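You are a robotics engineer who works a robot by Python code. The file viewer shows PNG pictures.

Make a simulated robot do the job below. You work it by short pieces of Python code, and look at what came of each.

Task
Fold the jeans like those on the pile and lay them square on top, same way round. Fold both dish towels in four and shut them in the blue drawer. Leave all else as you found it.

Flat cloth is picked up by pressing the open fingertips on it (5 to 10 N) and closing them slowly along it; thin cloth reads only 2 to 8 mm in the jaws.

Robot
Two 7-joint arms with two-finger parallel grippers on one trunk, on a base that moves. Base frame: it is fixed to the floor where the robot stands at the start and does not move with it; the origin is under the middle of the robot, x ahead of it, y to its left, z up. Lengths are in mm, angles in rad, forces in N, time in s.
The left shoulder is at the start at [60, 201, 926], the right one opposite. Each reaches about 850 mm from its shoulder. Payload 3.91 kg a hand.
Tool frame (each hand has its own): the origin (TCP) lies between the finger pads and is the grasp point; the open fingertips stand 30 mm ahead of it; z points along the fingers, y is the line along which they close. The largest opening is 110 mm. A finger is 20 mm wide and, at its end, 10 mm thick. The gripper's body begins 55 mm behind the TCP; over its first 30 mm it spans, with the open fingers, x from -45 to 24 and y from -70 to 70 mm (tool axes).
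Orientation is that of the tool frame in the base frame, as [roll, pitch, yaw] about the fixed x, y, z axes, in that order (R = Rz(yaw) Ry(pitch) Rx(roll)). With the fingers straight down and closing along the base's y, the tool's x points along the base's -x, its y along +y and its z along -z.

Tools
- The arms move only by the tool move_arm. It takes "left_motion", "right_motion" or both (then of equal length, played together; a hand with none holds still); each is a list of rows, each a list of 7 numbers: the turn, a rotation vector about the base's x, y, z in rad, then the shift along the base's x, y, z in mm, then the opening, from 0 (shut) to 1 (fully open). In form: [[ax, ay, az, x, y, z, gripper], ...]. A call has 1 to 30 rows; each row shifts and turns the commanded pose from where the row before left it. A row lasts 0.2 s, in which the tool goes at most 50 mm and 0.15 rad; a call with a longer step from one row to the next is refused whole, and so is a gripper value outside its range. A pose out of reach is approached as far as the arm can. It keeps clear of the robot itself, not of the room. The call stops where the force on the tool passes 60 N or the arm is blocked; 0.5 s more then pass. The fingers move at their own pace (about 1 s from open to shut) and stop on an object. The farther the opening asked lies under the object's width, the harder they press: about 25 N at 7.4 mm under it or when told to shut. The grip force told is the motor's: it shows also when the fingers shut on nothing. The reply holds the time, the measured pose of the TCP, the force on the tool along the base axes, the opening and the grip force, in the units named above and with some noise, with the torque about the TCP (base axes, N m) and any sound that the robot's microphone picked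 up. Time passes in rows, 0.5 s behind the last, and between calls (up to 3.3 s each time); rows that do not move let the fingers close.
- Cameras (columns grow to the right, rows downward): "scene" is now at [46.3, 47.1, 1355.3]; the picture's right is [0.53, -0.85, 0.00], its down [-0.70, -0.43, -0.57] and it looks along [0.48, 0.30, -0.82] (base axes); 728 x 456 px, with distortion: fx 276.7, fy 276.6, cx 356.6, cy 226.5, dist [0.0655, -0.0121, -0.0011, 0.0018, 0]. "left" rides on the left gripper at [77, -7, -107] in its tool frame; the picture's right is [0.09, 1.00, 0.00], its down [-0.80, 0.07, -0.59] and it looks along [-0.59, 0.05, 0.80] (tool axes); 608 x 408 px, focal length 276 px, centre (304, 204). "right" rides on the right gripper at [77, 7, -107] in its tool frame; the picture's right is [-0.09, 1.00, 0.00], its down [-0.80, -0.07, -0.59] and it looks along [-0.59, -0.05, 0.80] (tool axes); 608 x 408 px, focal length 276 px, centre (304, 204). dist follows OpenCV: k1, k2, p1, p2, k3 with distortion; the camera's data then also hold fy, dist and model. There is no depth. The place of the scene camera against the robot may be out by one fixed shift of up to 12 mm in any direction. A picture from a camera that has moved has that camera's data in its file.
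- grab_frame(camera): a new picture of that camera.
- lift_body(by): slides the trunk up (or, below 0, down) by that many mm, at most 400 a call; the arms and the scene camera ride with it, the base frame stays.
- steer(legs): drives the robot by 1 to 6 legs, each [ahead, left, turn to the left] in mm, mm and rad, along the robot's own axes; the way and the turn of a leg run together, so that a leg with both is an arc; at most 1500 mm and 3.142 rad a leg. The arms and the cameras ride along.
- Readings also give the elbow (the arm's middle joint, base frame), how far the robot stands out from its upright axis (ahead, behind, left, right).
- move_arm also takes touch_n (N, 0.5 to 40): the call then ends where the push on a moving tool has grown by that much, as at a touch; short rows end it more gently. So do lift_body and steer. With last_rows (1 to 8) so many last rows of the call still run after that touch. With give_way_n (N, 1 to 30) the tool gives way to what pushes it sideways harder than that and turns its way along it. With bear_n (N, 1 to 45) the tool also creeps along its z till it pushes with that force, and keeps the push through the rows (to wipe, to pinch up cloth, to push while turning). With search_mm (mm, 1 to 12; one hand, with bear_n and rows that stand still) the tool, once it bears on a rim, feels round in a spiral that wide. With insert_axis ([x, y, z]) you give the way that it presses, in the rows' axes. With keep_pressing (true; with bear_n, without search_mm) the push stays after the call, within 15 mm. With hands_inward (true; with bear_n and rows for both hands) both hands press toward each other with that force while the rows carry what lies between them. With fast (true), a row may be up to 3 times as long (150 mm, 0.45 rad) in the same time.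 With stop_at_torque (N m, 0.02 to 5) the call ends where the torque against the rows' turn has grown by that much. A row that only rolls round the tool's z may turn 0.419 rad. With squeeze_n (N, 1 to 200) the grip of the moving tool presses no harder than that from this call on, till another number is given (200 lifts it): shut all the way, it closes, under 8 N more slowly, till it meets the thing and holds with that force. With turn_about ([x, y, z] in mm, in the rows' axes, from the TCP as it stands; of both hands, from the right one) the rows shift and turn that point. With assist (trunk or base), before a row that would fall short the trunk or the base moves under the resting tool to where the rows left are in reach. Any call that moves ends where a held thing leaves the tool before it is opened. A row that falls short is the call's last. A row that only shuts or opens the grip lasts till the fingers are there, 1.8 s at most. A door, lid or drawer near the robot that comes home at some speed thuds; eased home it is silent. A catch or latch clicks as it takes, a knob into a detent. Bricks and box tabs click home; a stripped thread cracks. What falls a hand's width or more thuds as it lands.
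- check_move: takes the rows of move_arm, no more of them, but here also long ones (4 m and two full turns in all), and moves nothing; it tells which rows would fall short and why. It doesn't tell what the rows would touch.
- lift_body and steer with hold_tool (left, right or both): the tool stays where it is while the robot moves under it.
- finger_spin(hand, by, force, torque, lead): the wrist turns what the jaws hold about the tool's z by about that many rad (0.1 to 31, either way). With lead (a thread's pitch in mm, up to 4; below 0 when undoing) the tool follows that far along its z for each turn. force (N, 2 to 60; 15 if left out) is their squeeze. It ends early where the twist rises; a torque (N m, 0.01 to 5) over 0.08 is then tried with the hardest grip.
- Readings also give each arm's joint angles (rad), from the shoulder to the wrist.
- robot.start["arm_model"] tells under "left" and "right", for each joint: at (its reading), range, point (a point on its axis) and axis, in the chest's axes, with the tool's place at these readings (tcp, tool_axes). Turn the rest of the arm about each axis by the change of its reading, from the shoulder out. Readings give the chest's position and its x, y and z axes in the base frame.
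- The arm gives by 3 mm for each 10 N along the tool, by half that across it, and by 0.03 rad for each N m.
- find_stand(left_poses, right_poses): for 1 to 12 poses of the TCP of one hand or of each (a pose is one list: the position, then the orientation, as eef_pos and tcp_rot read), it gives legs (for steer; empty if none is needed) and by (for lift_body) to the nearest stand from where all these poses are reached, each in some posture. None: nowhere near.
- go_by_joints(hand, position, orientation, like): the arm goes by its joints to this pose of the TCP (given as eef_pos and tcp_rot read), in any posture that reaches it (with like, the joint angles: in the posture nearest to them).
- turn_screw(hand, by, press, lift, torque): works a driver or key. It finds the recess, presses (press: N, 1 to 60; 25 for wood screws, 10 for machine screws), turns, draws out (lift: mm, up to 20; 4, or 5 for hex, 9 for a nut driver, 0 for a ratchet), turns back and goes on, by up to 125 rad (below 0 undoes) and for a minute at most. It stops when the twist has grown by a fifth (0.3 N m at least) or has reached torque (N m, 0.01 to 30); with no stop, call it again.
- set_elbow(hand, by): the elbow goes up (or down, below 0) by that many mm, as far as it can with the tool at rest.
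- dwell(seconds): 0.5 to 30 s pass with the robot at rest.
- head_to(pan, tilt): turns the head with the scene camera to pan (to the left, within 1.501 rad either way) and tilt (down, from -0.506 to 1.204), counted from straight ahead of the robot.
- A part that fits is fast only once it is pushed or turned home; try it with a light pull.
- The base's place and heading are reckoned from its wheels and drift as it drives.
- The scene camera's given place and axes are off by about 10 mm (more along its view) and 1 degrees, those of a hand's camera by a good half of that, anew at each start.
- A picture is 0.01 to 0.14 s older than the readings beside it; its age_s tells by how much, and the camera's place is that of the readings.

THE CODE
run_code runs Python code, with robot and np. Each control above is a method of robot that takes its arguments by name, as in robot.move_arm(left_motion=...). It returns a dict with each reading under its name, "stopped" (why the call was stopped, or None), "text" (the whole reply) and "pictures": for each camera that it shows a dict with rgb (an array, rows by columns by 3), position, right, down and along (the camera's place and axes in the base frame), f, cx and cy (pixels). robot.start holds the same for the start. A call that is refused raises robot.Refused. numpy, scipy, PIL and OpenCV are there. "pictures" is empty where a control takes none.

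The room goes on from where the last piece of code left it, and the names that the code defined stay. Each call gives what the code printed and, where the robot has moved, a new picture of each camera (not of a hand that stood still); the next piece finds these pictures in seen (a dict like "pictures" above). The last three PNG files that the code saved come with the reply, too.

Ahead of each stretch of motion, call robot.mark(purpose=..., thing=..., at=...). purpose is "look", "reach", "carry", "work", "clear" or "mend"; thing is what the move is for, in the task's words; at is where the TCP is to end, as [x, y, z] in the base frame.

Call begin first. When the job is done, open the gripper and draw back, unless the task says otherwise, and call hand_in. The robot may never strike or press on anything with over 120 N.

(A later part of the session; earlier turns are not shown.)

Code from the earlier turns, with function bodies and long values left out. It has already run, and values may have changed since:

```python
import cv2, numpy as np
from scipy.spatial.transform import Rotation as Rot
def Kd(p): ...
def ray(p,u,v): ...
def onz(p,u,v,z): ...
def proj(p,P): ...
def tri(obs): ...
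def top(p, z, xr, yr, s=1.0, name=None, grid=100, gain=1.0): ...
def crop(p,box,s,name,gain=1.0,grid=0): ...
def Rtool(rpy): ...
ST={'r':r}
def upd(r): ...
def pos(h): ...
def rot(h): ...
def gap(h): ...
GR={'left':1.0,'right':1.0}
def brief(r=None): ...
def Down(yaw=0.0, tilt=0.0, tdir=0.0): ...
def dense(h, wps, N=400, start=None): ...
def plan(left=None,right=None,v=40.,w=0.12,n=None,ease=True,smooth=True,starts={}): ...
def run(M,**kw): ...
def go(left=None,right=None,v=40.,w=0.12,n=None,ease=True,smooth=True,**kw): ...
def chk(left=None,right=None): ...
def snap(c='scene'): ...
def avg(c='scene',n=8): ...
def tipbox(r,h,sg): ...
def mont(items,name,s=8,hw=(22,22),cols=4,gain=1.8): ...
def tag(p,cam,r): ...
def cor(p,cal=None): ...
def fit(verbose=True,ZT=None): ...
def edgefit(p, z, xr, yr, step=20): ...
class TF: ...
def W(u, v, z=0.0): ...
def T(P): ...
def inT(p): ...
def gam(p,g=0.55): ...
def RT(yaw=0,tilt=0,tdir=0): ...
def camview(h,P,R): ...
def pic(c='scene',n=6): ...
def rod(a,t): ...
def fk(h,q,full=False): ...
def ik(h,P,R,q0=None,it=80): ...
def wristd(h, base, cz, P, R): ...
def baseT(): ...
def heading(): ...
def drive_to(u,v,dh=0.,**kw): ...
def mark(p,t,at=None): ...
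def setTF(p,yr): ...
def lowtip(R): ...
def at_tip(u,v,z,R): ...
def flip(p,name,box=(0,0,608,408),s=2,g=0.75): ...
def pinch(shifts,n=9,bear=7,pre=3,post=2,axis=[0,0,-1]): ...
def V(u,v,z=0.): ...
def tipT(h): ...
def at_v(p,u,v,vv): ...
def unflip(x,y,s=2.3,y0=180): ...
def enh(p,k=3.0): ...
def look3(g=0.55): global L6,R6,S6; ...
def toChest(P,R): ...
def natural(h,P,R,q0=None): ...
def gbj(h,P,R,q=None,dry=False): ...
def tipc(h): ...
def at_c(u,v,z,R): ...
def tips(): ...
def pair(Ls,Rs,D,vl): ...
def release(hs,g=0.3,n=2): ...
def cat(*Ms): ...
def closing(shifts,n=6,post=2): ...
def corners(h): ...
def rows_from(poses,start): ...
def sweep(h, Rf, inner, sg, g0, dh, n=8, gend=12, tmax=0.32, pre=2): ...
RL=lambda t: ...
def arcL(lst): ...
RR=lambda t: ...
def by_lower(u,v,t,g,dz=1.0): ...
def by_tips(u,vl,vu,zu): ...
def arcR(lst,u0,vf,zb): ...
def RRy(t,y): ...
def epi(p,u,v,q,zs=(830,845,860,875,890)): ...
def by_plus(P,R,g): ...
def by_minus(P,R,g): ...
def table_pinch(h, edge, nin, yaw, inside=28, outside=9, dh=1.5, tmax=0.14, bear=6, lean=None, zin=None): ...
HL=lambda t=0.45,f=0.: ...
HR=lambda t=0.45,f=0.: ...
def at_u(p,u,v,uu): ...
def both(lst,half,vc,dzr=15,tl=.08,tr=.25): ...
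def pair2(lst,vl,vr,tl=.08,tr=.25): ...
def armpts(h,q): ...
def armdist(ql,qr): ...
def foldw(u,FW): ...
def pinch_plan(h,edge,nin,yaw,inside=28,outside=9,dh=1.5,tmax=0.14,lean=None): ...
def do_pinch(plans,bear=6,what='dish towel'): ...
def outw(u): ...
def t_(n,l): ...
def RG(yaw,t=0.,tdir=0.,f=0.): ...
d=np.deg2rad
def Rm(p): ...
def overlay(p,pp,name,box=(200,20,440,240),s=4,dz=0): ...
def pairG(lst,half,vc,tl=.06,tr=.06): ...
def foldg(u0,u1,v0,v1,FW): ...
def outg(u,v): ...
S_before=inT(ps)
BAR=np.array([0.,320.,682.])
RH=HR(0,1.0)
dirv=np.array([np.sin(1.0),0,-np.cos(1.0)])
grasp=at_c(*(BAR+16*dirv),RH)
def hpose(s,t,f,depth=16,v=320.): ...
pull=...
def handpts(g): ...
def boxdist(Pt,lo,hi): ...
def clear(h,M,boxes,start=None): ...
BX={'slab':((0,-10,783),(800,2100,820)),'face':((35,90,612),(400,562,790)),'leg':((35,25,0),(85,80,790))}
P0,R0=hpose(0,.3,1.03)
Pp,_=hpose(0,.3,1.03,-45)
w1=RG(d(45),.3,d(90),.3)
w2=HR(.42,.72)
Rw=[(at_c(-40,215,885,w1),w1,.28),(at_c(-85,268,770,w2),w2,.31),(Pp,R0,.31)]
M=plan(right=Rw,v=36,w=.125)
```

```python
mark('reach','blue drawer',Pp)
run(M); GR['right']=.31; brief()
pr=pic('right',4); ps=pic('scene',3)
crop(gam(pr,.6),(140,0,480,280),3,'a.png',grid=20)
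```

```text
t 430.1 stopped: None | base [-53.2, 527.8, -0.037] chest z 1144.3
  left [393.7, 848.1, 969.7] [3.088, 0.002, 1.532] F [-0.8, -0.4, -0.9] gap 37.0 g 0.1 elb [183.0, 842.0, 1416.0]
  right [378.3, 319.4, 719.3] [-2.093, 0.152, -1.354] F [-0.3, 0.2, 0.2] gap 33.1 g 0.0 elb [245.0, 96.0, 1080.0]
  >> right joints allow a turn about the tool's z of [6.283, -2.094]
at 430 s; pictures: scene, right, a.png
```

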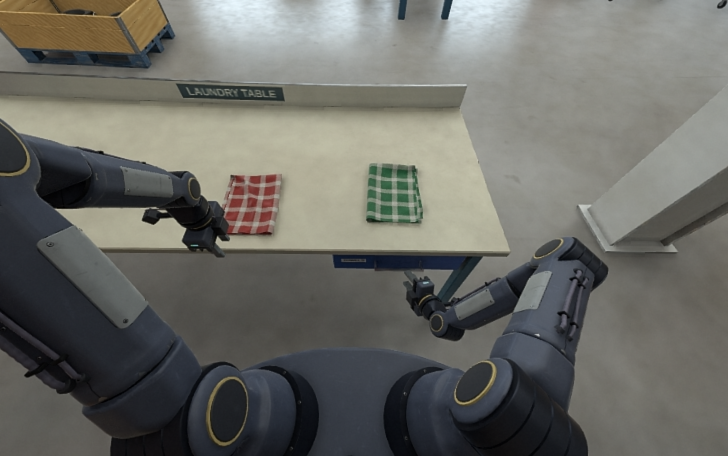

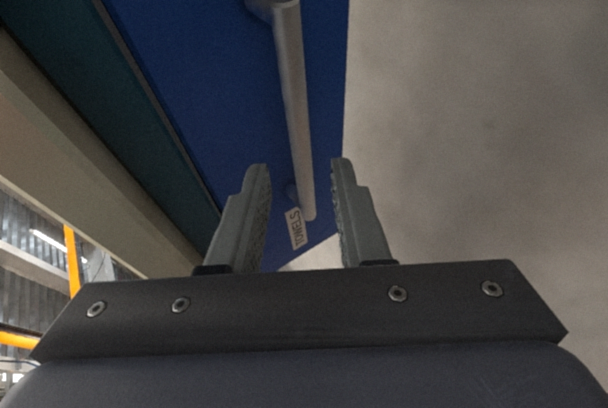

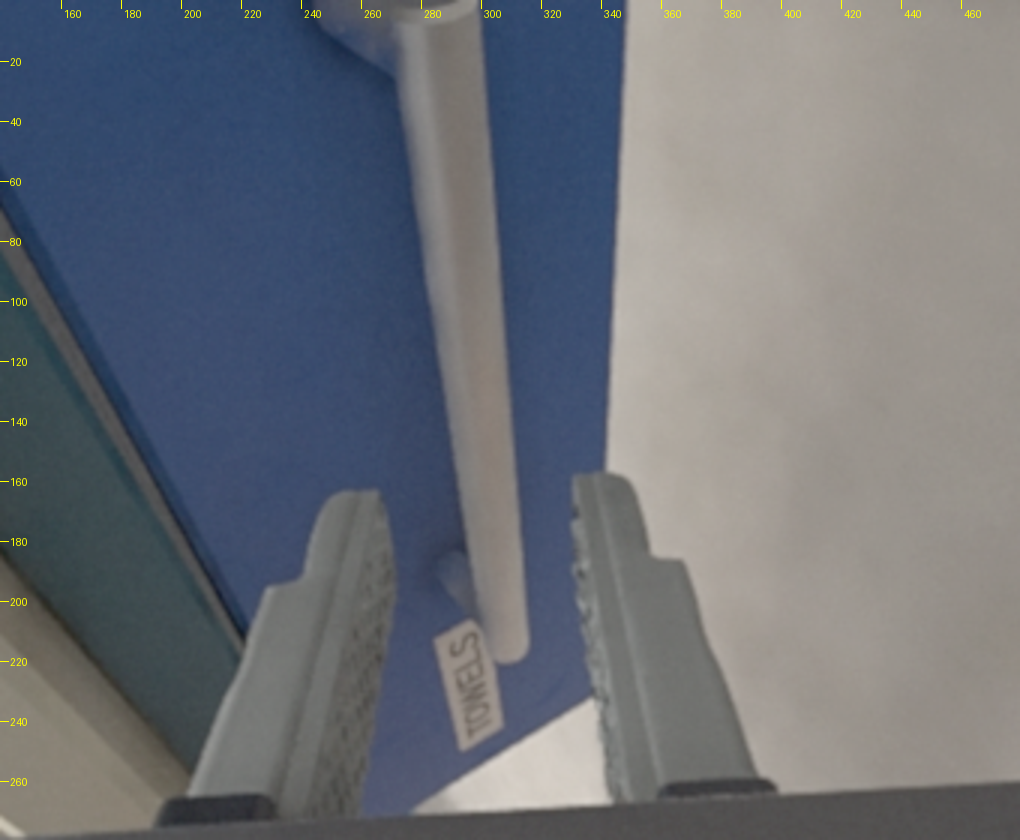

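```python
PR=inT(pr); S=inT(ps)
t_('right end',[(S,423,269.7),(S_before,449,351.5),(PR,285,1)])
t_('left end',[(S,374.2,268.8),(PR,309,215)])
print([at_u(PR,x,y,36).round(0) for x,y in ((348,5),(342,155),(337,232),(142,80),(215,215))])
print(proj(PR,[[0,v,682] for v in (240,280,320,400)]).round(1))
```

```text
right end (array([ -0.596, 236.925, 682.547]), [1.8609227081599926, 2.5503707646767637, 0.7004159161060337])
left end (array([  1.138, 410.977, 680.157]), [0.3435716717305149, 0.3435716717305443])
[array([ 36., 263., 617.]), array([ 36., 397., 615.]), array([ 36., 554., 617.]), array([ 36., 265., 752.]), array([ 36., 388., 755.])]
[[285.4   6.8]
 [294.4  89.3]
 [300.3 143.5]
 [307.6 210.3]]
at 430 s; pictures: none, as the robot has not moved
```

```python
BAR=np.array([0.,320.,681.5])
P0,R0=hpose(0,.3,1.03,15)
mark('reach','blue drawer',P0)
go(right=[(P0,R0,.29)],v=14)
r=run({'right_motion':[[0,0,0,0,0,0,0.]]}); GR['right']=0; tips()
Fg=np.array(ST['r']['right_ft_force']); Pg=pos('right').copy()
mark('work','blue drawer',Pg+V(-40,0,0))
rows=[[0,0,0,*map(float,V(-s,0,0)),0.] for s in (2,4,6,8,10,10)]
run({'right_motion':rows},give_way_n=10); tips(); print(ST['r']['stopped'],T(pos('right'))-T(Pg)); print([l for l in ST['r']['text'].split('\n') if 'sound' in l or 'heard' in l or 'micro' in l])
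```

```text
left tip [-68.625 825.909 939.643] gap 37.0 g 0.0 F [-0.9, -0.5, -0.5]
right tip [ 13.614 324.51  675.012] gap 13.8 g 24.6 F [1.2, 0.0, 4.1]
left tip [-68.621 825.809 939.743] gap 37.0 g 0.0 F [-1.1, -0.6, -0.9]
right tip [-24.024 324.41  675.132] gap 13.8 g 25.2 F [6.7, 0.3, 2.2]
None [-37.738  -0.019   0.   ]
[]
at 434 s; pictures: scene, right
```

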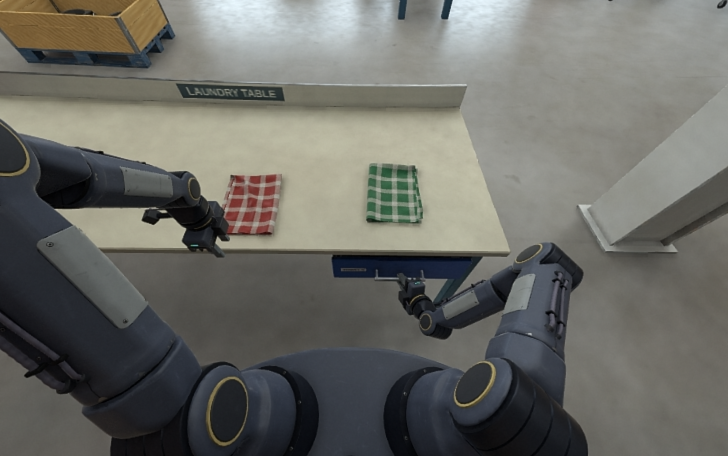

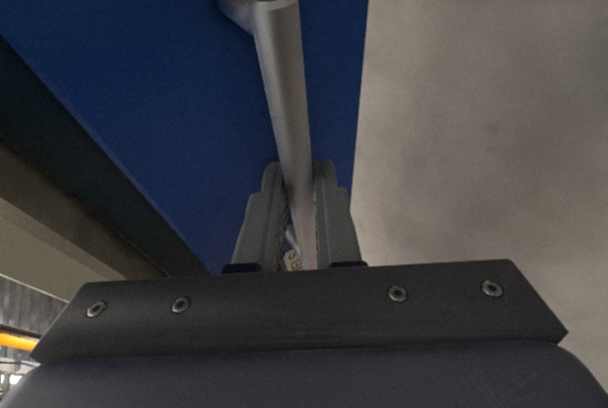

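```python
mark('work','blue drawer',Pg+V(-260,0,0))
rows=[[0,0,0,*map(float,V(-s,0,0)),0.] for s in (10,18,22,24,24,24,24,22,18,14,12,8)]
print(robot.check_move(right_motion=rows)['text'])
run({'right_motion':rows},give_way_n=10); tips(); print(ST['r']['stopped'],T(pos('right'))-T(Pg))
ps=pic('scene',3); crop(gam(ps,.6),(300,230,540,370),4.5,'a.png',grid=10)
```

```text
every row is in reach
left tip [-68.712 825.605 939.843] gap 37.0 g 0.1 F [-1.0, -0.8, -0.7]
right tip [-244.912  324.23   675.281] gap 13.8 g 24.9 F [6.5, -1.1, 4.5]
None [-258.66    -0.185    0.1  ]
at 437 s; pictures: scene, right, a.png
```

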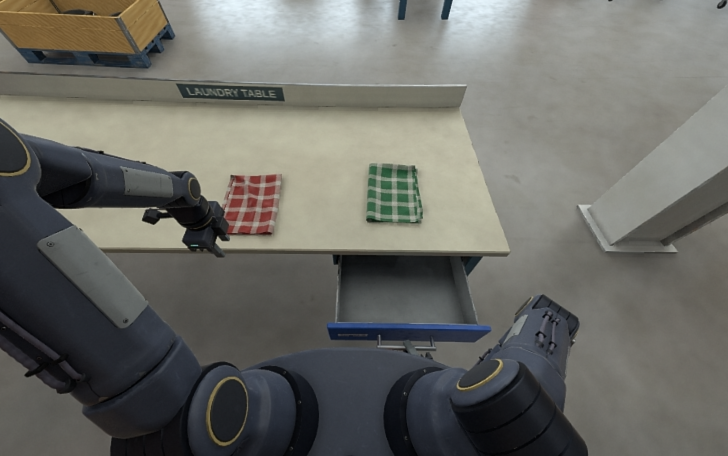

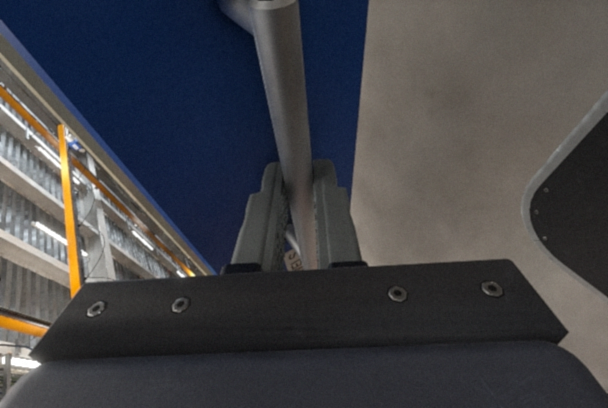

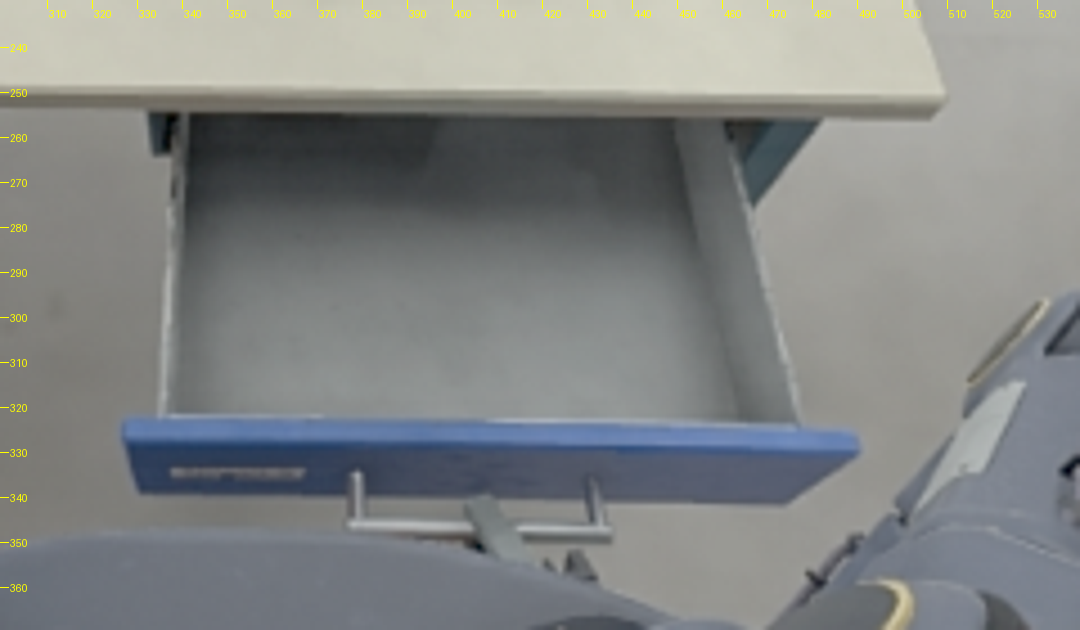

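```python
S=inT(ps); uf=35-258.7
print('front top', [at_u(S,x,y,uf).round(0) for x,y in ((327,327),(490.5,330),(330.5,339),(474.5,341.5))])
for z in (735,745,753):
    print(z,'panel back',[onz(S,x,y,z).round(0) for x,y in ((327.3,323),(488,326))],'L wall',[onz(S,x,y,z).round(0) for x,y in ((336,321),(339.5,258))],'R wall',[onz(S,x,y,z).round(0) for x,y in ((477,323.5),(461,258))],'inner front',onz(S,350,321.5,z).round(0))
for z in (622,630,640):
    print(z,'floor R',[onz(S,x,y,z).round(0) for x,y in ((463.5,322),(449.5,256))],'floor L',[onz(S,x,y,z).round(0) for x,y in ((339,321),(341.5,255))])
```

```text
front top [array([-224.,  557.,  764.]), array([-224.,   98.,  763.]), array([-224.,  556.,  627.]), array([-224.,   95.,  627.])]
735 panel back [array([-204.,  560.,  735.]), array([-205.,   89.,  735.])] L wall [array([-198.,  534.,  735.]), array([ 13., 533., 735.])] R wall [array([-199.,  119.,  735.]), array([ 19., 118., 735.])] inner front [-200.  493.  735.]
745 panel back [array([-207.,  559.,  745.]), array([-208.,   94.,  745.])] L wall [array([-201.,  534.,  745.]), array([  8., 532., 745.])] R wall [array([-202.,  123.,  745.]), array([ 13., 122., 745.])] inner front [-202.  493.  745.]
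753 panel back [array([-210.,  558.,  753.]), array([-210.,   98.,  753.])] L wall [array([-204.,  533.,  753.]), array([  3., 532., 753.])] R wall [array([-204.,  127.,  753.]), array([  9., 126., 753.])] inner front [-205.  493.  753.]
622 floor R [array([-162.,  114.,  622.]), array([ 89., 112., 622.])] floor L [array([-165.,  532.,  622.]), array([ 88., 533., 622.])]
630 floor R [array([-164.,  117.,  630.]), array([ 85., 115., 630.])] floor L [array([-168.,  531.,  630.]), array([ 83., 532., 630.])]
640 floor R [array([-167.,  121.,  640.]), array([ 79., 119., 640.])] floor L [array([-171.,  531.,  640.]), array([ 78., 532., 640.])]
at 437 s; pictures: none, as the robot has not moved
```

```python
print(pos('right'),T(pos('right')))
Pn=pos('right')+V(-76,0,0); Rn=rot('right'); zt=Rn.as_matrix()[:,2]
pg=pinch_plan('right',(104,345),(1,-.045),d(87.4),inside=42,outside=10,dh=7,tmax=.17)
w1=HR(.55,.7); w2=HR(.4,.25); w3=HR(.1,.1)
out=[(Pn,Rn,0),(Pn-32*zt,Rn,.3),(at_c(-362,225,745,w1),w1,.35),(at_c(-250,150,850,w2),w2,.4),(at_c(-40,270,895,w3),w3,.45),(pg['P']+[0,0,40],pg['R'],pg['g'])]
chk(None,out)
BX2=dict(BX); del BX2['face']; s_=335
BX2.update(panel=((35-s_,92,614),(55-s_,560,762)),bar=((-s_-7,236,675),(-s_+7,412,689)),wallR=((55-s_,110,625),(100,123,748)),wallL=((55-s_,529,625),(100,542,748)),apron=((35,0,753),(80,2000,790)),floor=((55-s_,110,615),(100,542,634)))
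print(clear('right',plan(right=out[2:],starts={'right':(out[1][0],Rn,.3)},v=30),BX2,(out[1][0],Rn)))
```

```text
[171.2 347.5 689.8] [-269.685  315.541  689.8  ]
every row is in reach
{'slab': np.float64(40.0), 'leg': np.float64(203.0), 'panel': np.float64(32.5), 'bar': np.float64(15.4), 'wallR': np.float64(76.4), 'wallL': np.float64(206.2), 'apron': np.float64(70.1), 'floor': np.float64(90.4)}
at 437 s; pictures: scene
```

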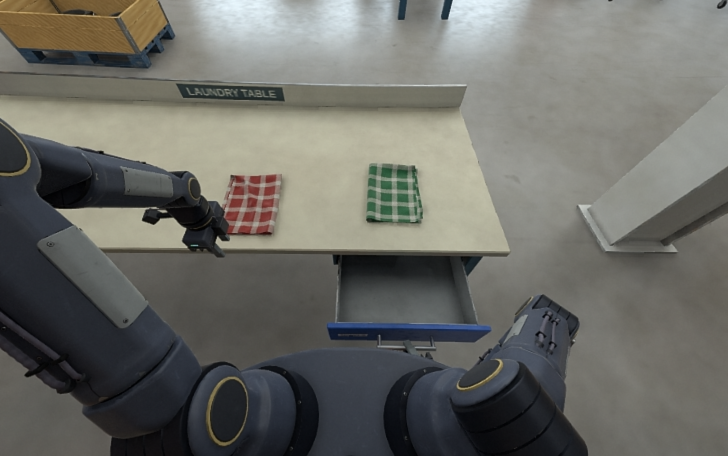

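```python
mark('work','blue drawer',Pn)
rows=[[0,0,0,*map(float,V(-s,0,0)),0.] for s in (10,14,14,14,14,10)]
run({'right_motion':rows},touch_n=16); tips(); print(ST['r']['stopped'],T(pos('right'))-T(Pg))
```

```text
left tip [-68.607 825.509 939.843] gap 37.0 g 0.0 F [-0.9, -0.6, -0.7]
right tip [-320.492  324.201  675.284] gap 13.8 g 25.2 F [6.4, -2.8, 5.2]
None [-334.237   -0.228    0.1  ]
at 440 s; pictures: scene, right
```

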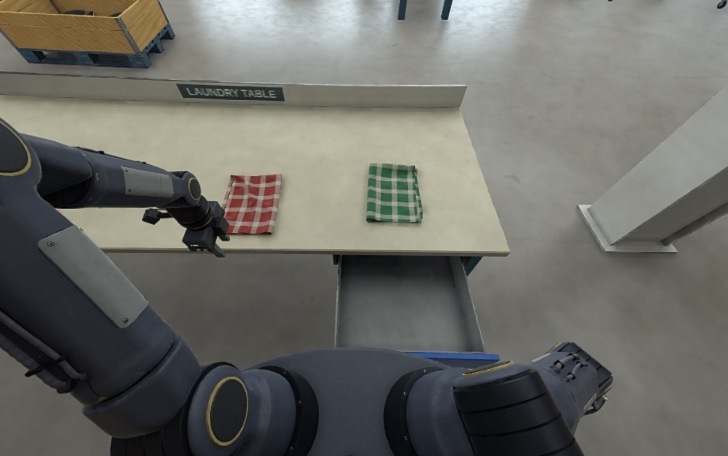

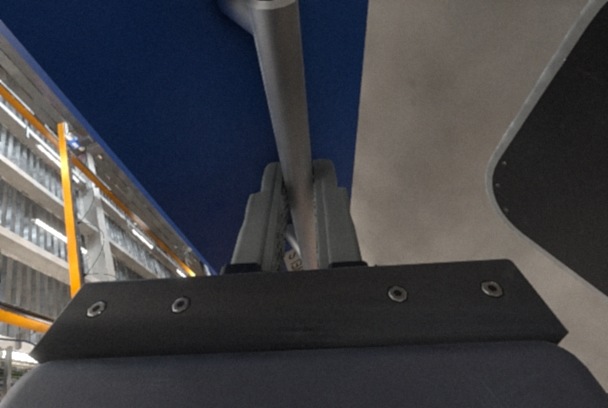

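```python
Rn=rot('right'); zt=Rn.as_matrix()[:,2]; Pn=pos('right').copy(); P_handle=Pn.copy(); R_handle=Rn
pg=pinch_plan('right',(105,348),(1,-.04),d(87.7),inside=42,outside=11,dh=7,tmax=.17)
pr_=pinch_plan('left',(50,838),(1,0),d(-90),inside=42,outside=11,dh=7,tmax=.17)
mark('clear','blue drawer',Pn-32*zt)
M1=release(['right'],.3,3)
M2=plan(right=[(Pn-32*zt,Rn,.3)],v=14,n=3,ease=False)
Ma=cat(M1,M2); print(robot.check_move(**Ma)['text'])
Rw=[(at_c(-362,225,745,w1),w1,.35),(at_c(-250,150,850,w2),w2,.4),(at_c(-40,270,900,w3),w3,.45),(pg['P']+[0,0,42],pg['R'],pg['g'])]
Lp=pr_['P']+[0,0,42]; L0=pos('left')
Lw=[(L0+(Lp-L0)*a+[0,0,h_],None if a<.5 else pr_['R'],.4) for a,h_ in ((.1,0),(.35,8),(.7,10))]+[(Lp,pr_['R'],pr_['g'])]
Mb=plan(left=Lw,right=Rw,v=42,w=.13,starts={'right':(Pn-32*zt,Rn,.3)}); print(len(Mb['right_motion']), clear('right',Mb,BX2,(Pn-32*zt,Rn)))
run(Ma); GR['right']=.3
print(robot.check_move(**Mb)['text'])
```

```text
every row is in reach
21 {'slab': np.float64(42.0), 'leg': np.float64(204.8), 'panel': np.float64(32.1), 'bar': np.float64(15.8), 'wallR': np.float64(76.8), 'wallL': np.float64(204.8), 'apron': np.float64(72.1), 'floor': np.float64(90.8)}
every row is in reach
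at 444 s; pictures: scene, right
```

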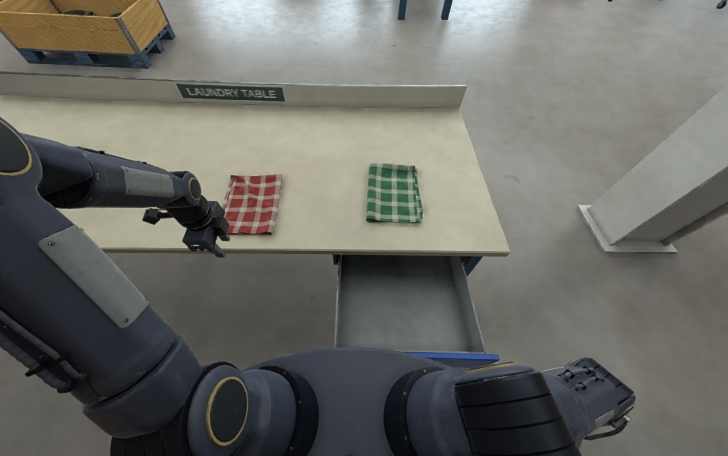

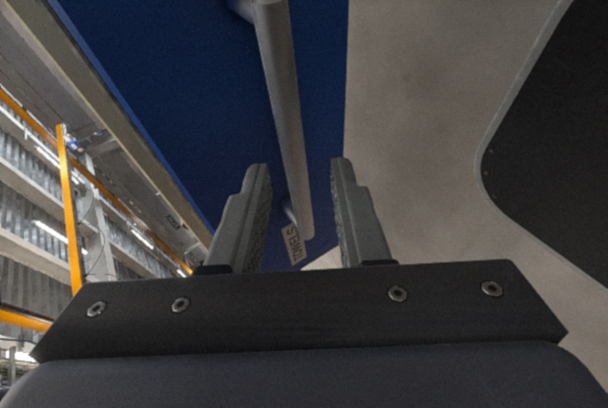

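```python
mark('reach','dish towels',Rw[-1][0])
go(left=Lw,right=Rw,v=42,w=.13); brief()
pl=pic('left',3); pr=pic('right',3)
overlay(pl,pr_,'a.png',(140,20,440,260),3); overlay(pr,pg,'b.png',(140,20,440,260),3)
```

```text
t 449.1 stopped: None | base [-53.2, 527.8, -0.037] chest z 1145.0
  left [526.8, 855.3, 895.8] [3.033, 0.003, 1.525] F [-1.1, -0.7, -0.9] gap 52.0 g 0.0 elb [282.0, 842.0, 1323.0]
  right [559.7, 361.3, 897.0] [-3.026, -0.002, -1.653] F [-0.2, 0.2, 0.0] gap 53.0 g 0.0 elb [282.0, 486.0, 1241.0]
  >> left joints allow a turn about the tool's z of [1.745, -5.585]
  >> right joints allow a turn about the tool's z of [1.92, -4.538]
at 449 s; pictures: scene, right, left, a.png, b.png
```

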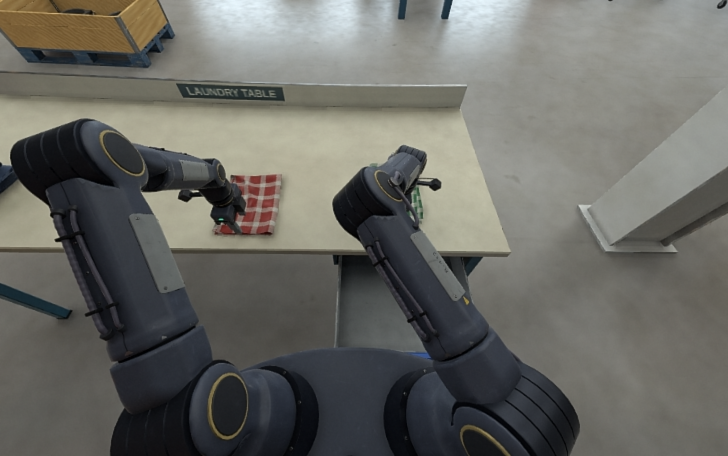

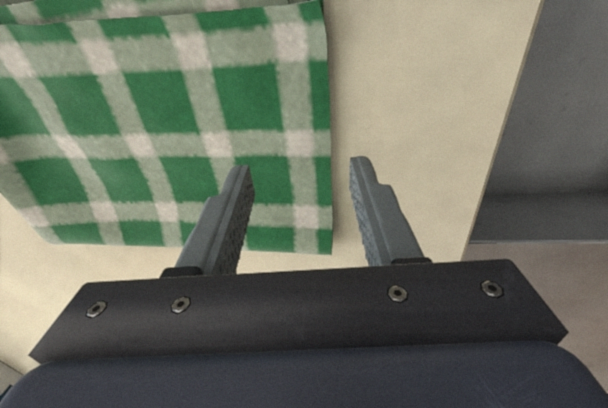

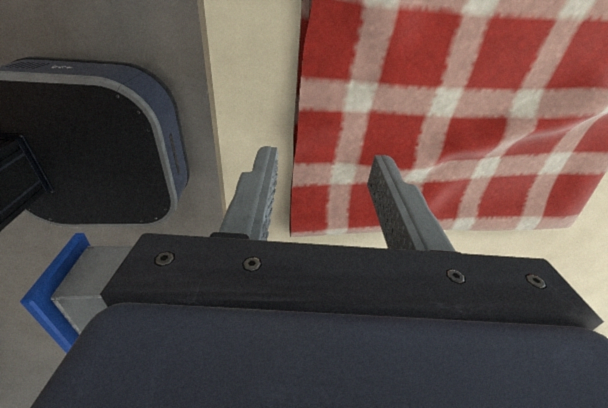

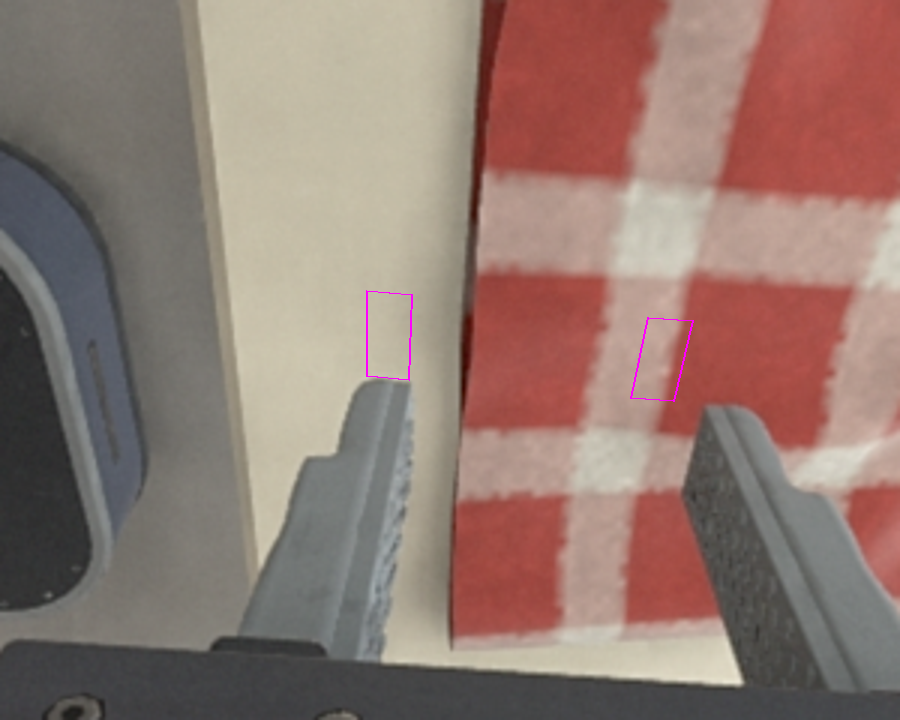

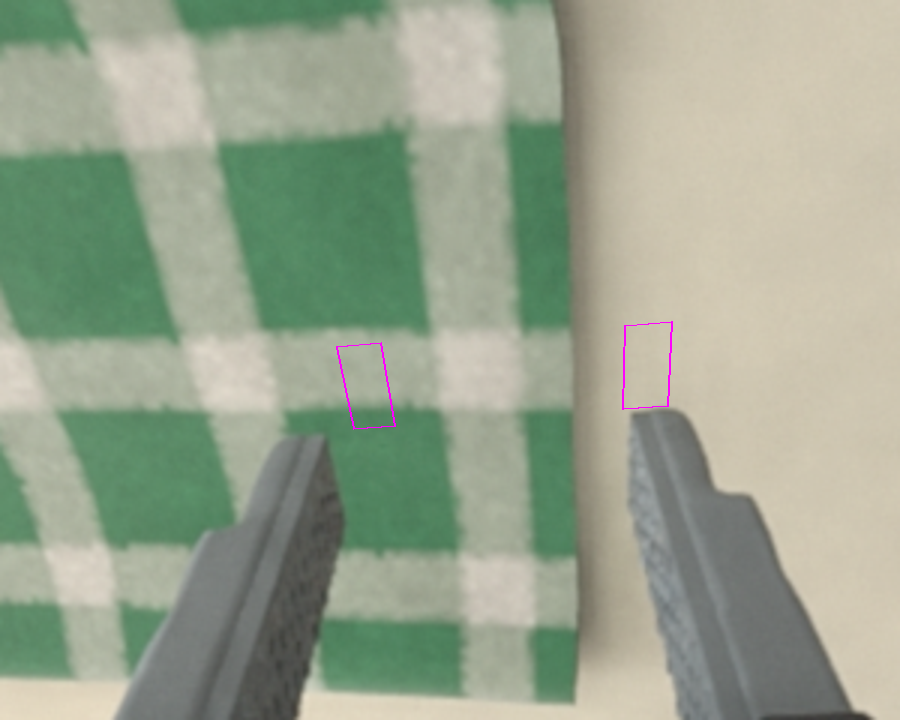

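```python
def wrench(h): return np.array(ST['r'][h+'_ft_force']),np.array(ST['r'][h+'_ft_torque'])
PLs={'left':pr_,'right':pg}
W0={h:wrench(h) for h in PLs}
mark('reach','dish towels',pg['P'])
go(**{h:[(p['P']+[0,0,16],p['R'],p['g']),(p['P']+[0,0,1],p['R'],p['g'])] for h,p in PLs.items()},v=15)
run({h+'_motion':[[0,0,0,0,0,0,p['g']]]*3 for h,p in PLs.items()},bear_n=6,insert_axis=[0,0,-1])
for h in PLs:
    F,Tq=wrench(h); F=F-W0[h][0]; Tq=Tq-W0[h][1]
    rx=(-Tq[1]*1000-30*F[0])/F[2]
    print(h,F.round(1),Tq.round(2),'lever u',round(rx,1),corners(h))
pl=pic('left',3); pr=pic('right',3)
crop(gam(pl,.7),(180,20,480,260),3,'a.png'); crop(gam(pr,.7),(140,20,440,260),3,'b.png')
```

```text
left [-0.9  0.2  9.1] [-0.05  0.35 -0.01] lever u -35.5 {'+': [array([ 91.6, 827.8, 826.5]), array([ 91.7, 847.8, 826.6]), array([101.6, 827.8, 827.7]), array([101.6, 847.8, 827.7])], '-': [array([ 40. , 827.9, 820.8]), array([ 40. , 847.9, 820.8]), array([ 30. , 827.9, 819.6]), array([ 30. , 847.9, 819.7])]}
right [0.2 0.5 6.1] [ 0.03  0.2  -0.05] lever u -33.8 {'+': [array([ 95.1, 358.2, 821. ]), array([ 94.3, 338.2, 821. ]), array([ 85.1, 358.5, 819.9]), array([ 84.4, 338.6, 820. ])], '-': [array([147.3, 356.3, 826.7]), array([146.6, 336.3, 826.7]), array([157.2, 355.9, 827.8]), array([156.5, 335.9, 827.8])]}
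at 451 s; pictures: scene, right, left, a.png, b.png
```

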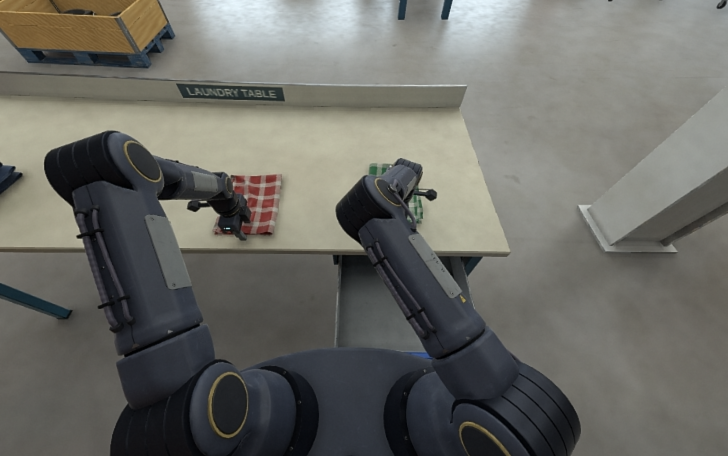

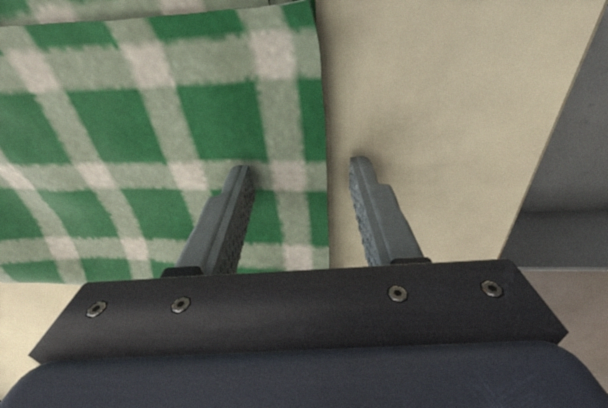

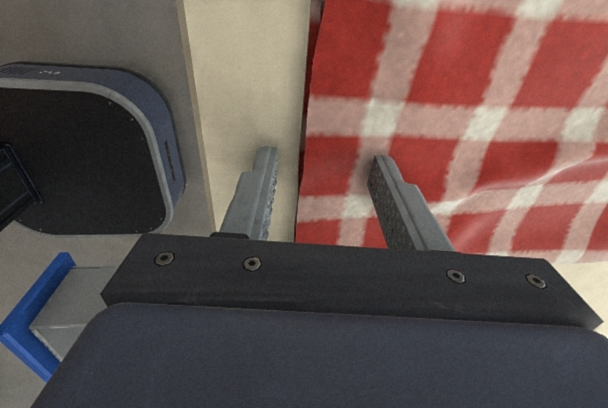

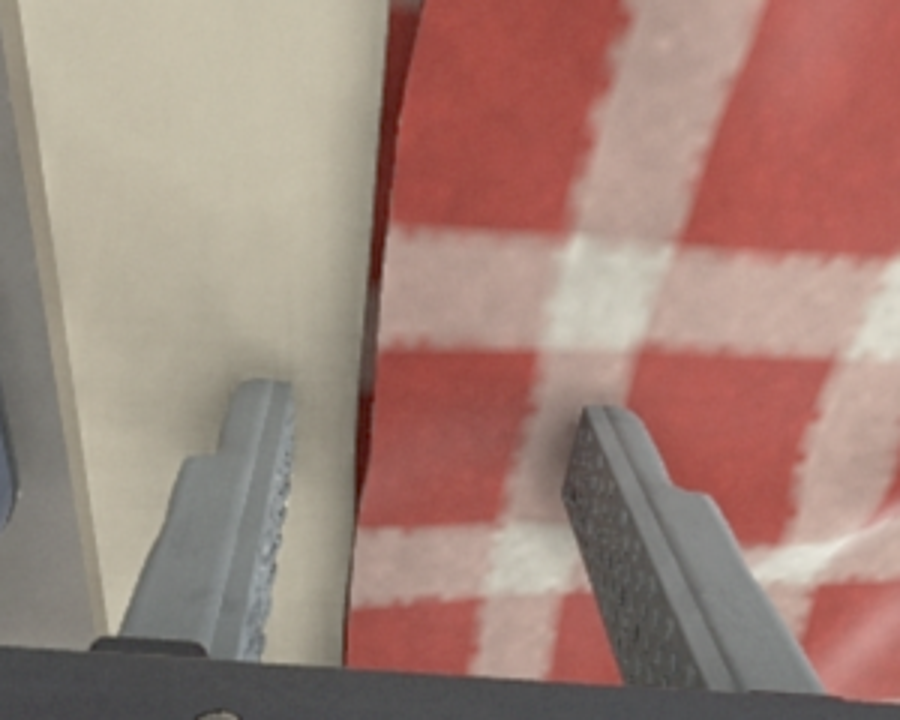

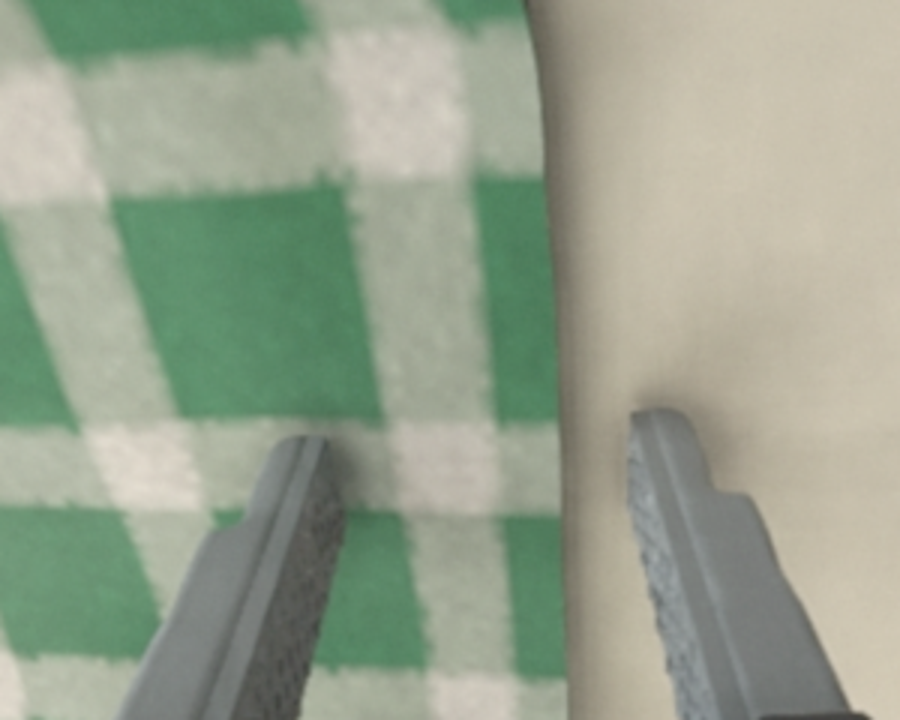

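```python
pg=pinch_plan('right',(105,348),(1,-.04),d(87.7),inside=42,outside=11,dh=5.2,tmax=.17)
pr_=pinch_plan('left',(50,838),(1,0),d(-90),inside=42,outside=11,dh=5.2,tmax=.17)
PLs={'left':pr_,'right':pg}
mark('work','dish towels',pg['P'])
run({h+'_motion':p['rows']()[:3] for h,p in PLs.items()},bear_n=6,insert_axis=[0,0,-1])
def lever():
  for h in PLs:
    F,Tq=wrench(h); F=F-W0[h][0]; Tq=Tq-W0[h][1]
    rx=(-Tq[1]*1000-30*F[0])/F[2]
    print(h,F.round(1),Tq.round(2),'lever u',round(rx,1),corners(h))
lever()
```

```text
left [0.3 0.5 5.2] [-0.02  0.18 -0.02] lever u -36.3 {'+': [array([ 91.7, 827.9, 824.7]), array([ 91.7, 847.9, 824.7]), array([101.7, 827.9, 825.5]), array([101.7, 847.9, 825.5])], '-': [array([ 40.1, 827.9, 820.5]), array([ 40.1, 847.9, 820.5]), array([ 30.1, 827.9, 819.7]), array([ 30.1, 847.9, 819.7])]}
right [ 0.  -0.8  4.6] [-0.05  0.14  0.02] lever u -30.4 {'+': [array([ 95. , 358.2, 820.7]), array([ 94.2, 338.3, 820.7]), array([ 85. , 358.6, 819.9]), array([ 84.2, 338.6, 819.8])], '-': [array([147.6, 356.2, 824.9]), array([146.8, 336.2, 824.9]), array([157.5, 355.8, 825.7]), array([156.8, 335.8, 825.7])]}
at 452 s; pictures: scene
```

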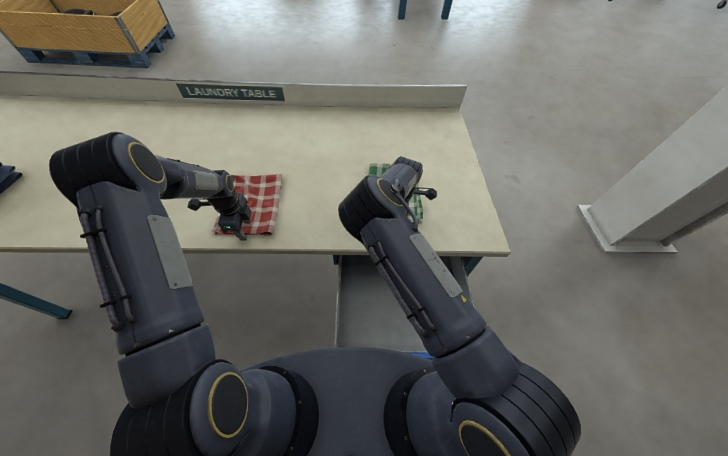

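```python
pg=pinch_plan('right',(105,348),(1,-.04),d(87.7),inside=42,outside=11,dh=3.8,tmax=.15)
pr_=pinch_plan('left',(50,838),(1,0),d(-90),inside=42,outside=11,dh=3.8,tmax=.15)
PLs={'left':pr_,'right':pg}
run({h+'_motion':p['rows']()[:3] for h,p in PLs.items()},bear_n=6,insert_axis=[0,0,-1])
lever()
```

```text
left [1.5 0.6 6.5] [-0.02  0.14 -0.03] lever u -28.5 {'+': [array([ 91.6, 827.9, 823.8]), array([ 91.6, 847.9, 823.8]), array([101.5, 827.9, 824.5]), array([101.5, 847.9, 824.5])], '-': [array([ 40. , 827.9, 820.3]), array([ 40. , 847.9, 820.3]), array([ 30. , 827.9, 819.7]), array([ 30. , 847.9, 819.7])]}
right [ 1.6 -1.2  5.4] [-0.06 -0.05  0.04] lever u 0.4 {'+': [array([ 94.9, 358.2, 820.5]), array([ 94. , 338.2, 820.6]), array([ 85. , 358.6, 819.9]), array([ 84.1, 338.6, 819.9])], '-': [array([147.4, 355.8, 823.9]), array([146.5, 335.9, 824. ]), array([157.3, 355.4, 824.6]), array([156.5, 335.4, 824.6])]}
at 453 s; pictures: scene
```

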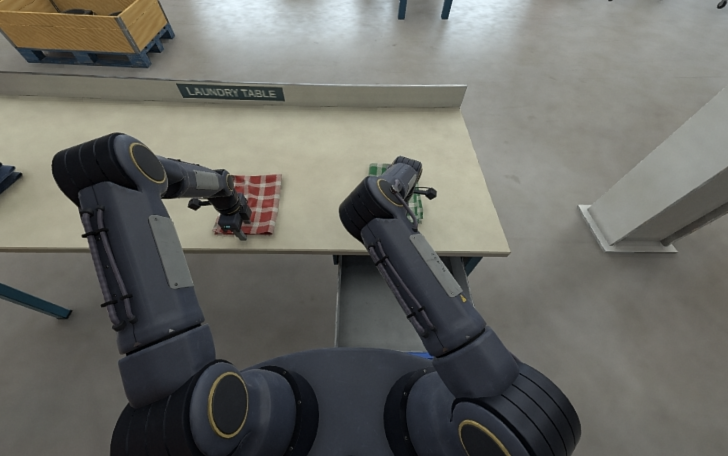

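```python
pg=pinch_plan('right',(105,348),(1,-.04),d(87.7),inside=42,outside=11,dh=3.6,tmax=.14)
pr_=pinch_plan('left',(50,838),(1,0),d(-90),inside=42,outside=11,dh=3.3,tmax=.14)
PLs={'left':pr_,'right':pg}
run({h+'_motion':p['rows']()[1:]*0+p['rows']() for h,p in PLs.items()},bear_n=6,insert_axis=[0,0,-1]); tips()
pl=pic('left',3); pr=pic('right',3)
crop(gam(pl,.7),(200,0,480,260),3.4,'a.png'); crop(gam(pr,.7),(140,0,420,260),3.4,'b.png')
```

```text
left tip [ 89.597 838.265 822.6  ] gap 13.0 g 22.8 F [-2.4, -0.6, 4.9]
right tip [144.671 347.705 822.884] gap 12.8 g 22.7 F [-2.2, 0.6, 5.7]
at 455 s; pictures: scene, right, left, a.png, b.png
```

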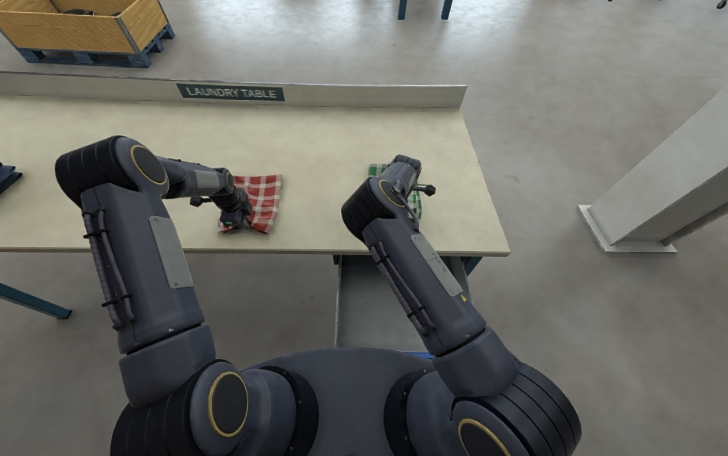

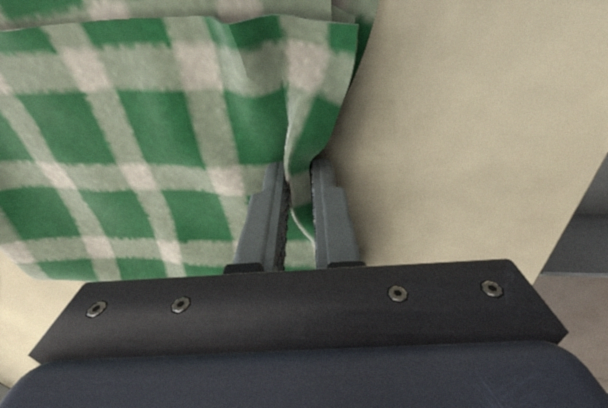

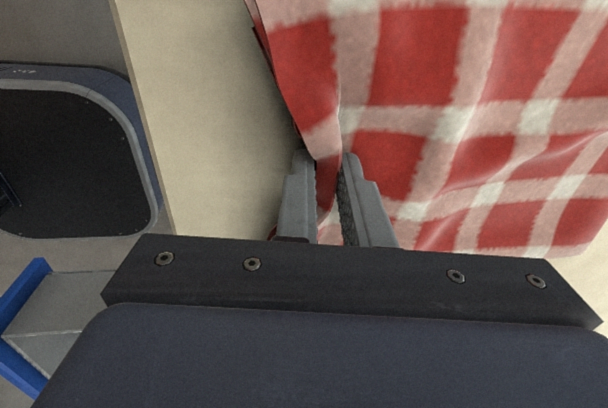

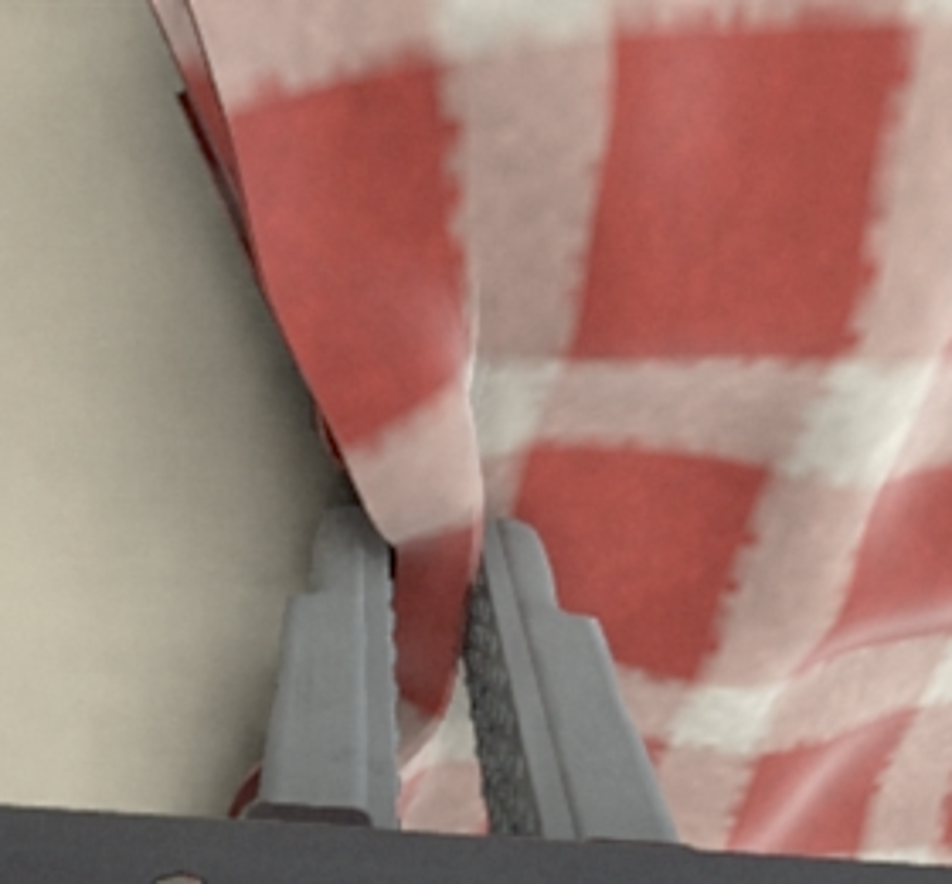

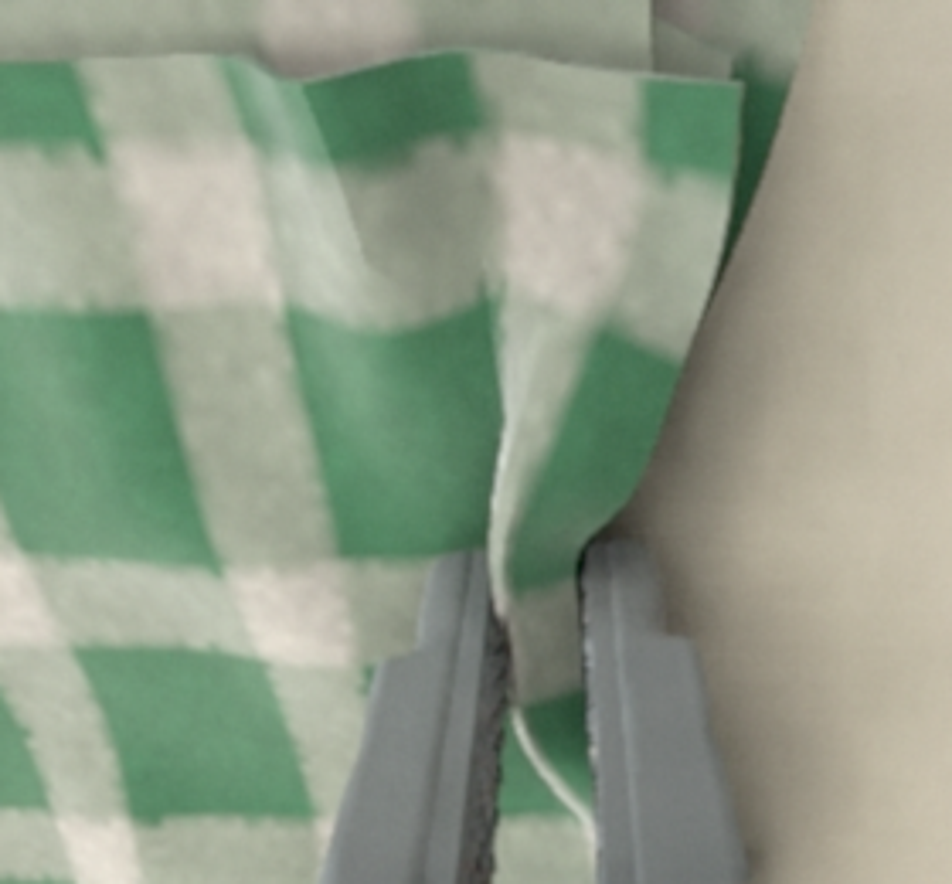

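```python
def wp(u,v,z,yaw,t=0.,td=-90,f=0.,g=0):
    R=RG(d(yaw),t,d(td),f); return (at_c(u,v,z,R),R,g)
UC=-135
G1=[wp(142,348,850,87.7,.08,0),wp(135,346,905,87.7,.08,0)]
G2=[wp(105,328,1015,78,.05,0),wp(35,285,1085,52),wp(-105,205,1045,14),wp(UC,170,930,0),wp(UC,166,880,0,.05)]
G3=[wp(UC,198,856,0,.1),wp(UC,250,830,0,.15),wp(UC,320,772,0,.22),wp(UC,378,705,0,.28),wp(UC,405,655,0,.3)]
chk(None,G1+G2+G3)
BX2['chest']=((-700,250,900),(-312,720,1250))
print(clear('right',plan(right=G2+G3,starts={'right':G1[-1]},v=45,w=.14),BX2,G1[-1][:2]))
print(ST['r']['right_joint angles'], natural('right',*G1[-1][:2]))
mark('carry','green dish towel',G1[-1][0])
go(right=G1,v=14); tips()
pr=pic('right',3); ps=pic('scene',3); pl=pic('left',2)
crop(gam(pr,.7),(100,0,460,280),2.8,'b.png'); crop(gam(ps,.7),(340,140,460,240),7,'a.png')
```

```text
every row is in reach
{'slab': np.float64(73.0), 'leg': np.float64(197.2), 'panel': np.float64(40.0), 'bar': np.float64(121.3), 'wallR': np.float64(127.8), 'wallL': np.float64(23.1), 'apron': np.float64(108.0), 'floor': np.float64(18.0), 'chest': np.float64(72.0)}
[-0.539, 1.58, -1.196, 1.075, -2.042, -0.956, 1.218] [-0.09   1.097  0.021  1.091 -0.464  0.958 -1.17 ]
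left tip [ 90.001 838.184 822.6  ] gap 13.0 g 22.8 F [-2.3, -0.4, 5.6]
right tip [134.282 345.627 902.306] gap 12.8 g 22.9 F [0.2, 0.1, 0.2]
at 458 s; pictures: scene, right, b.png, a.png
```

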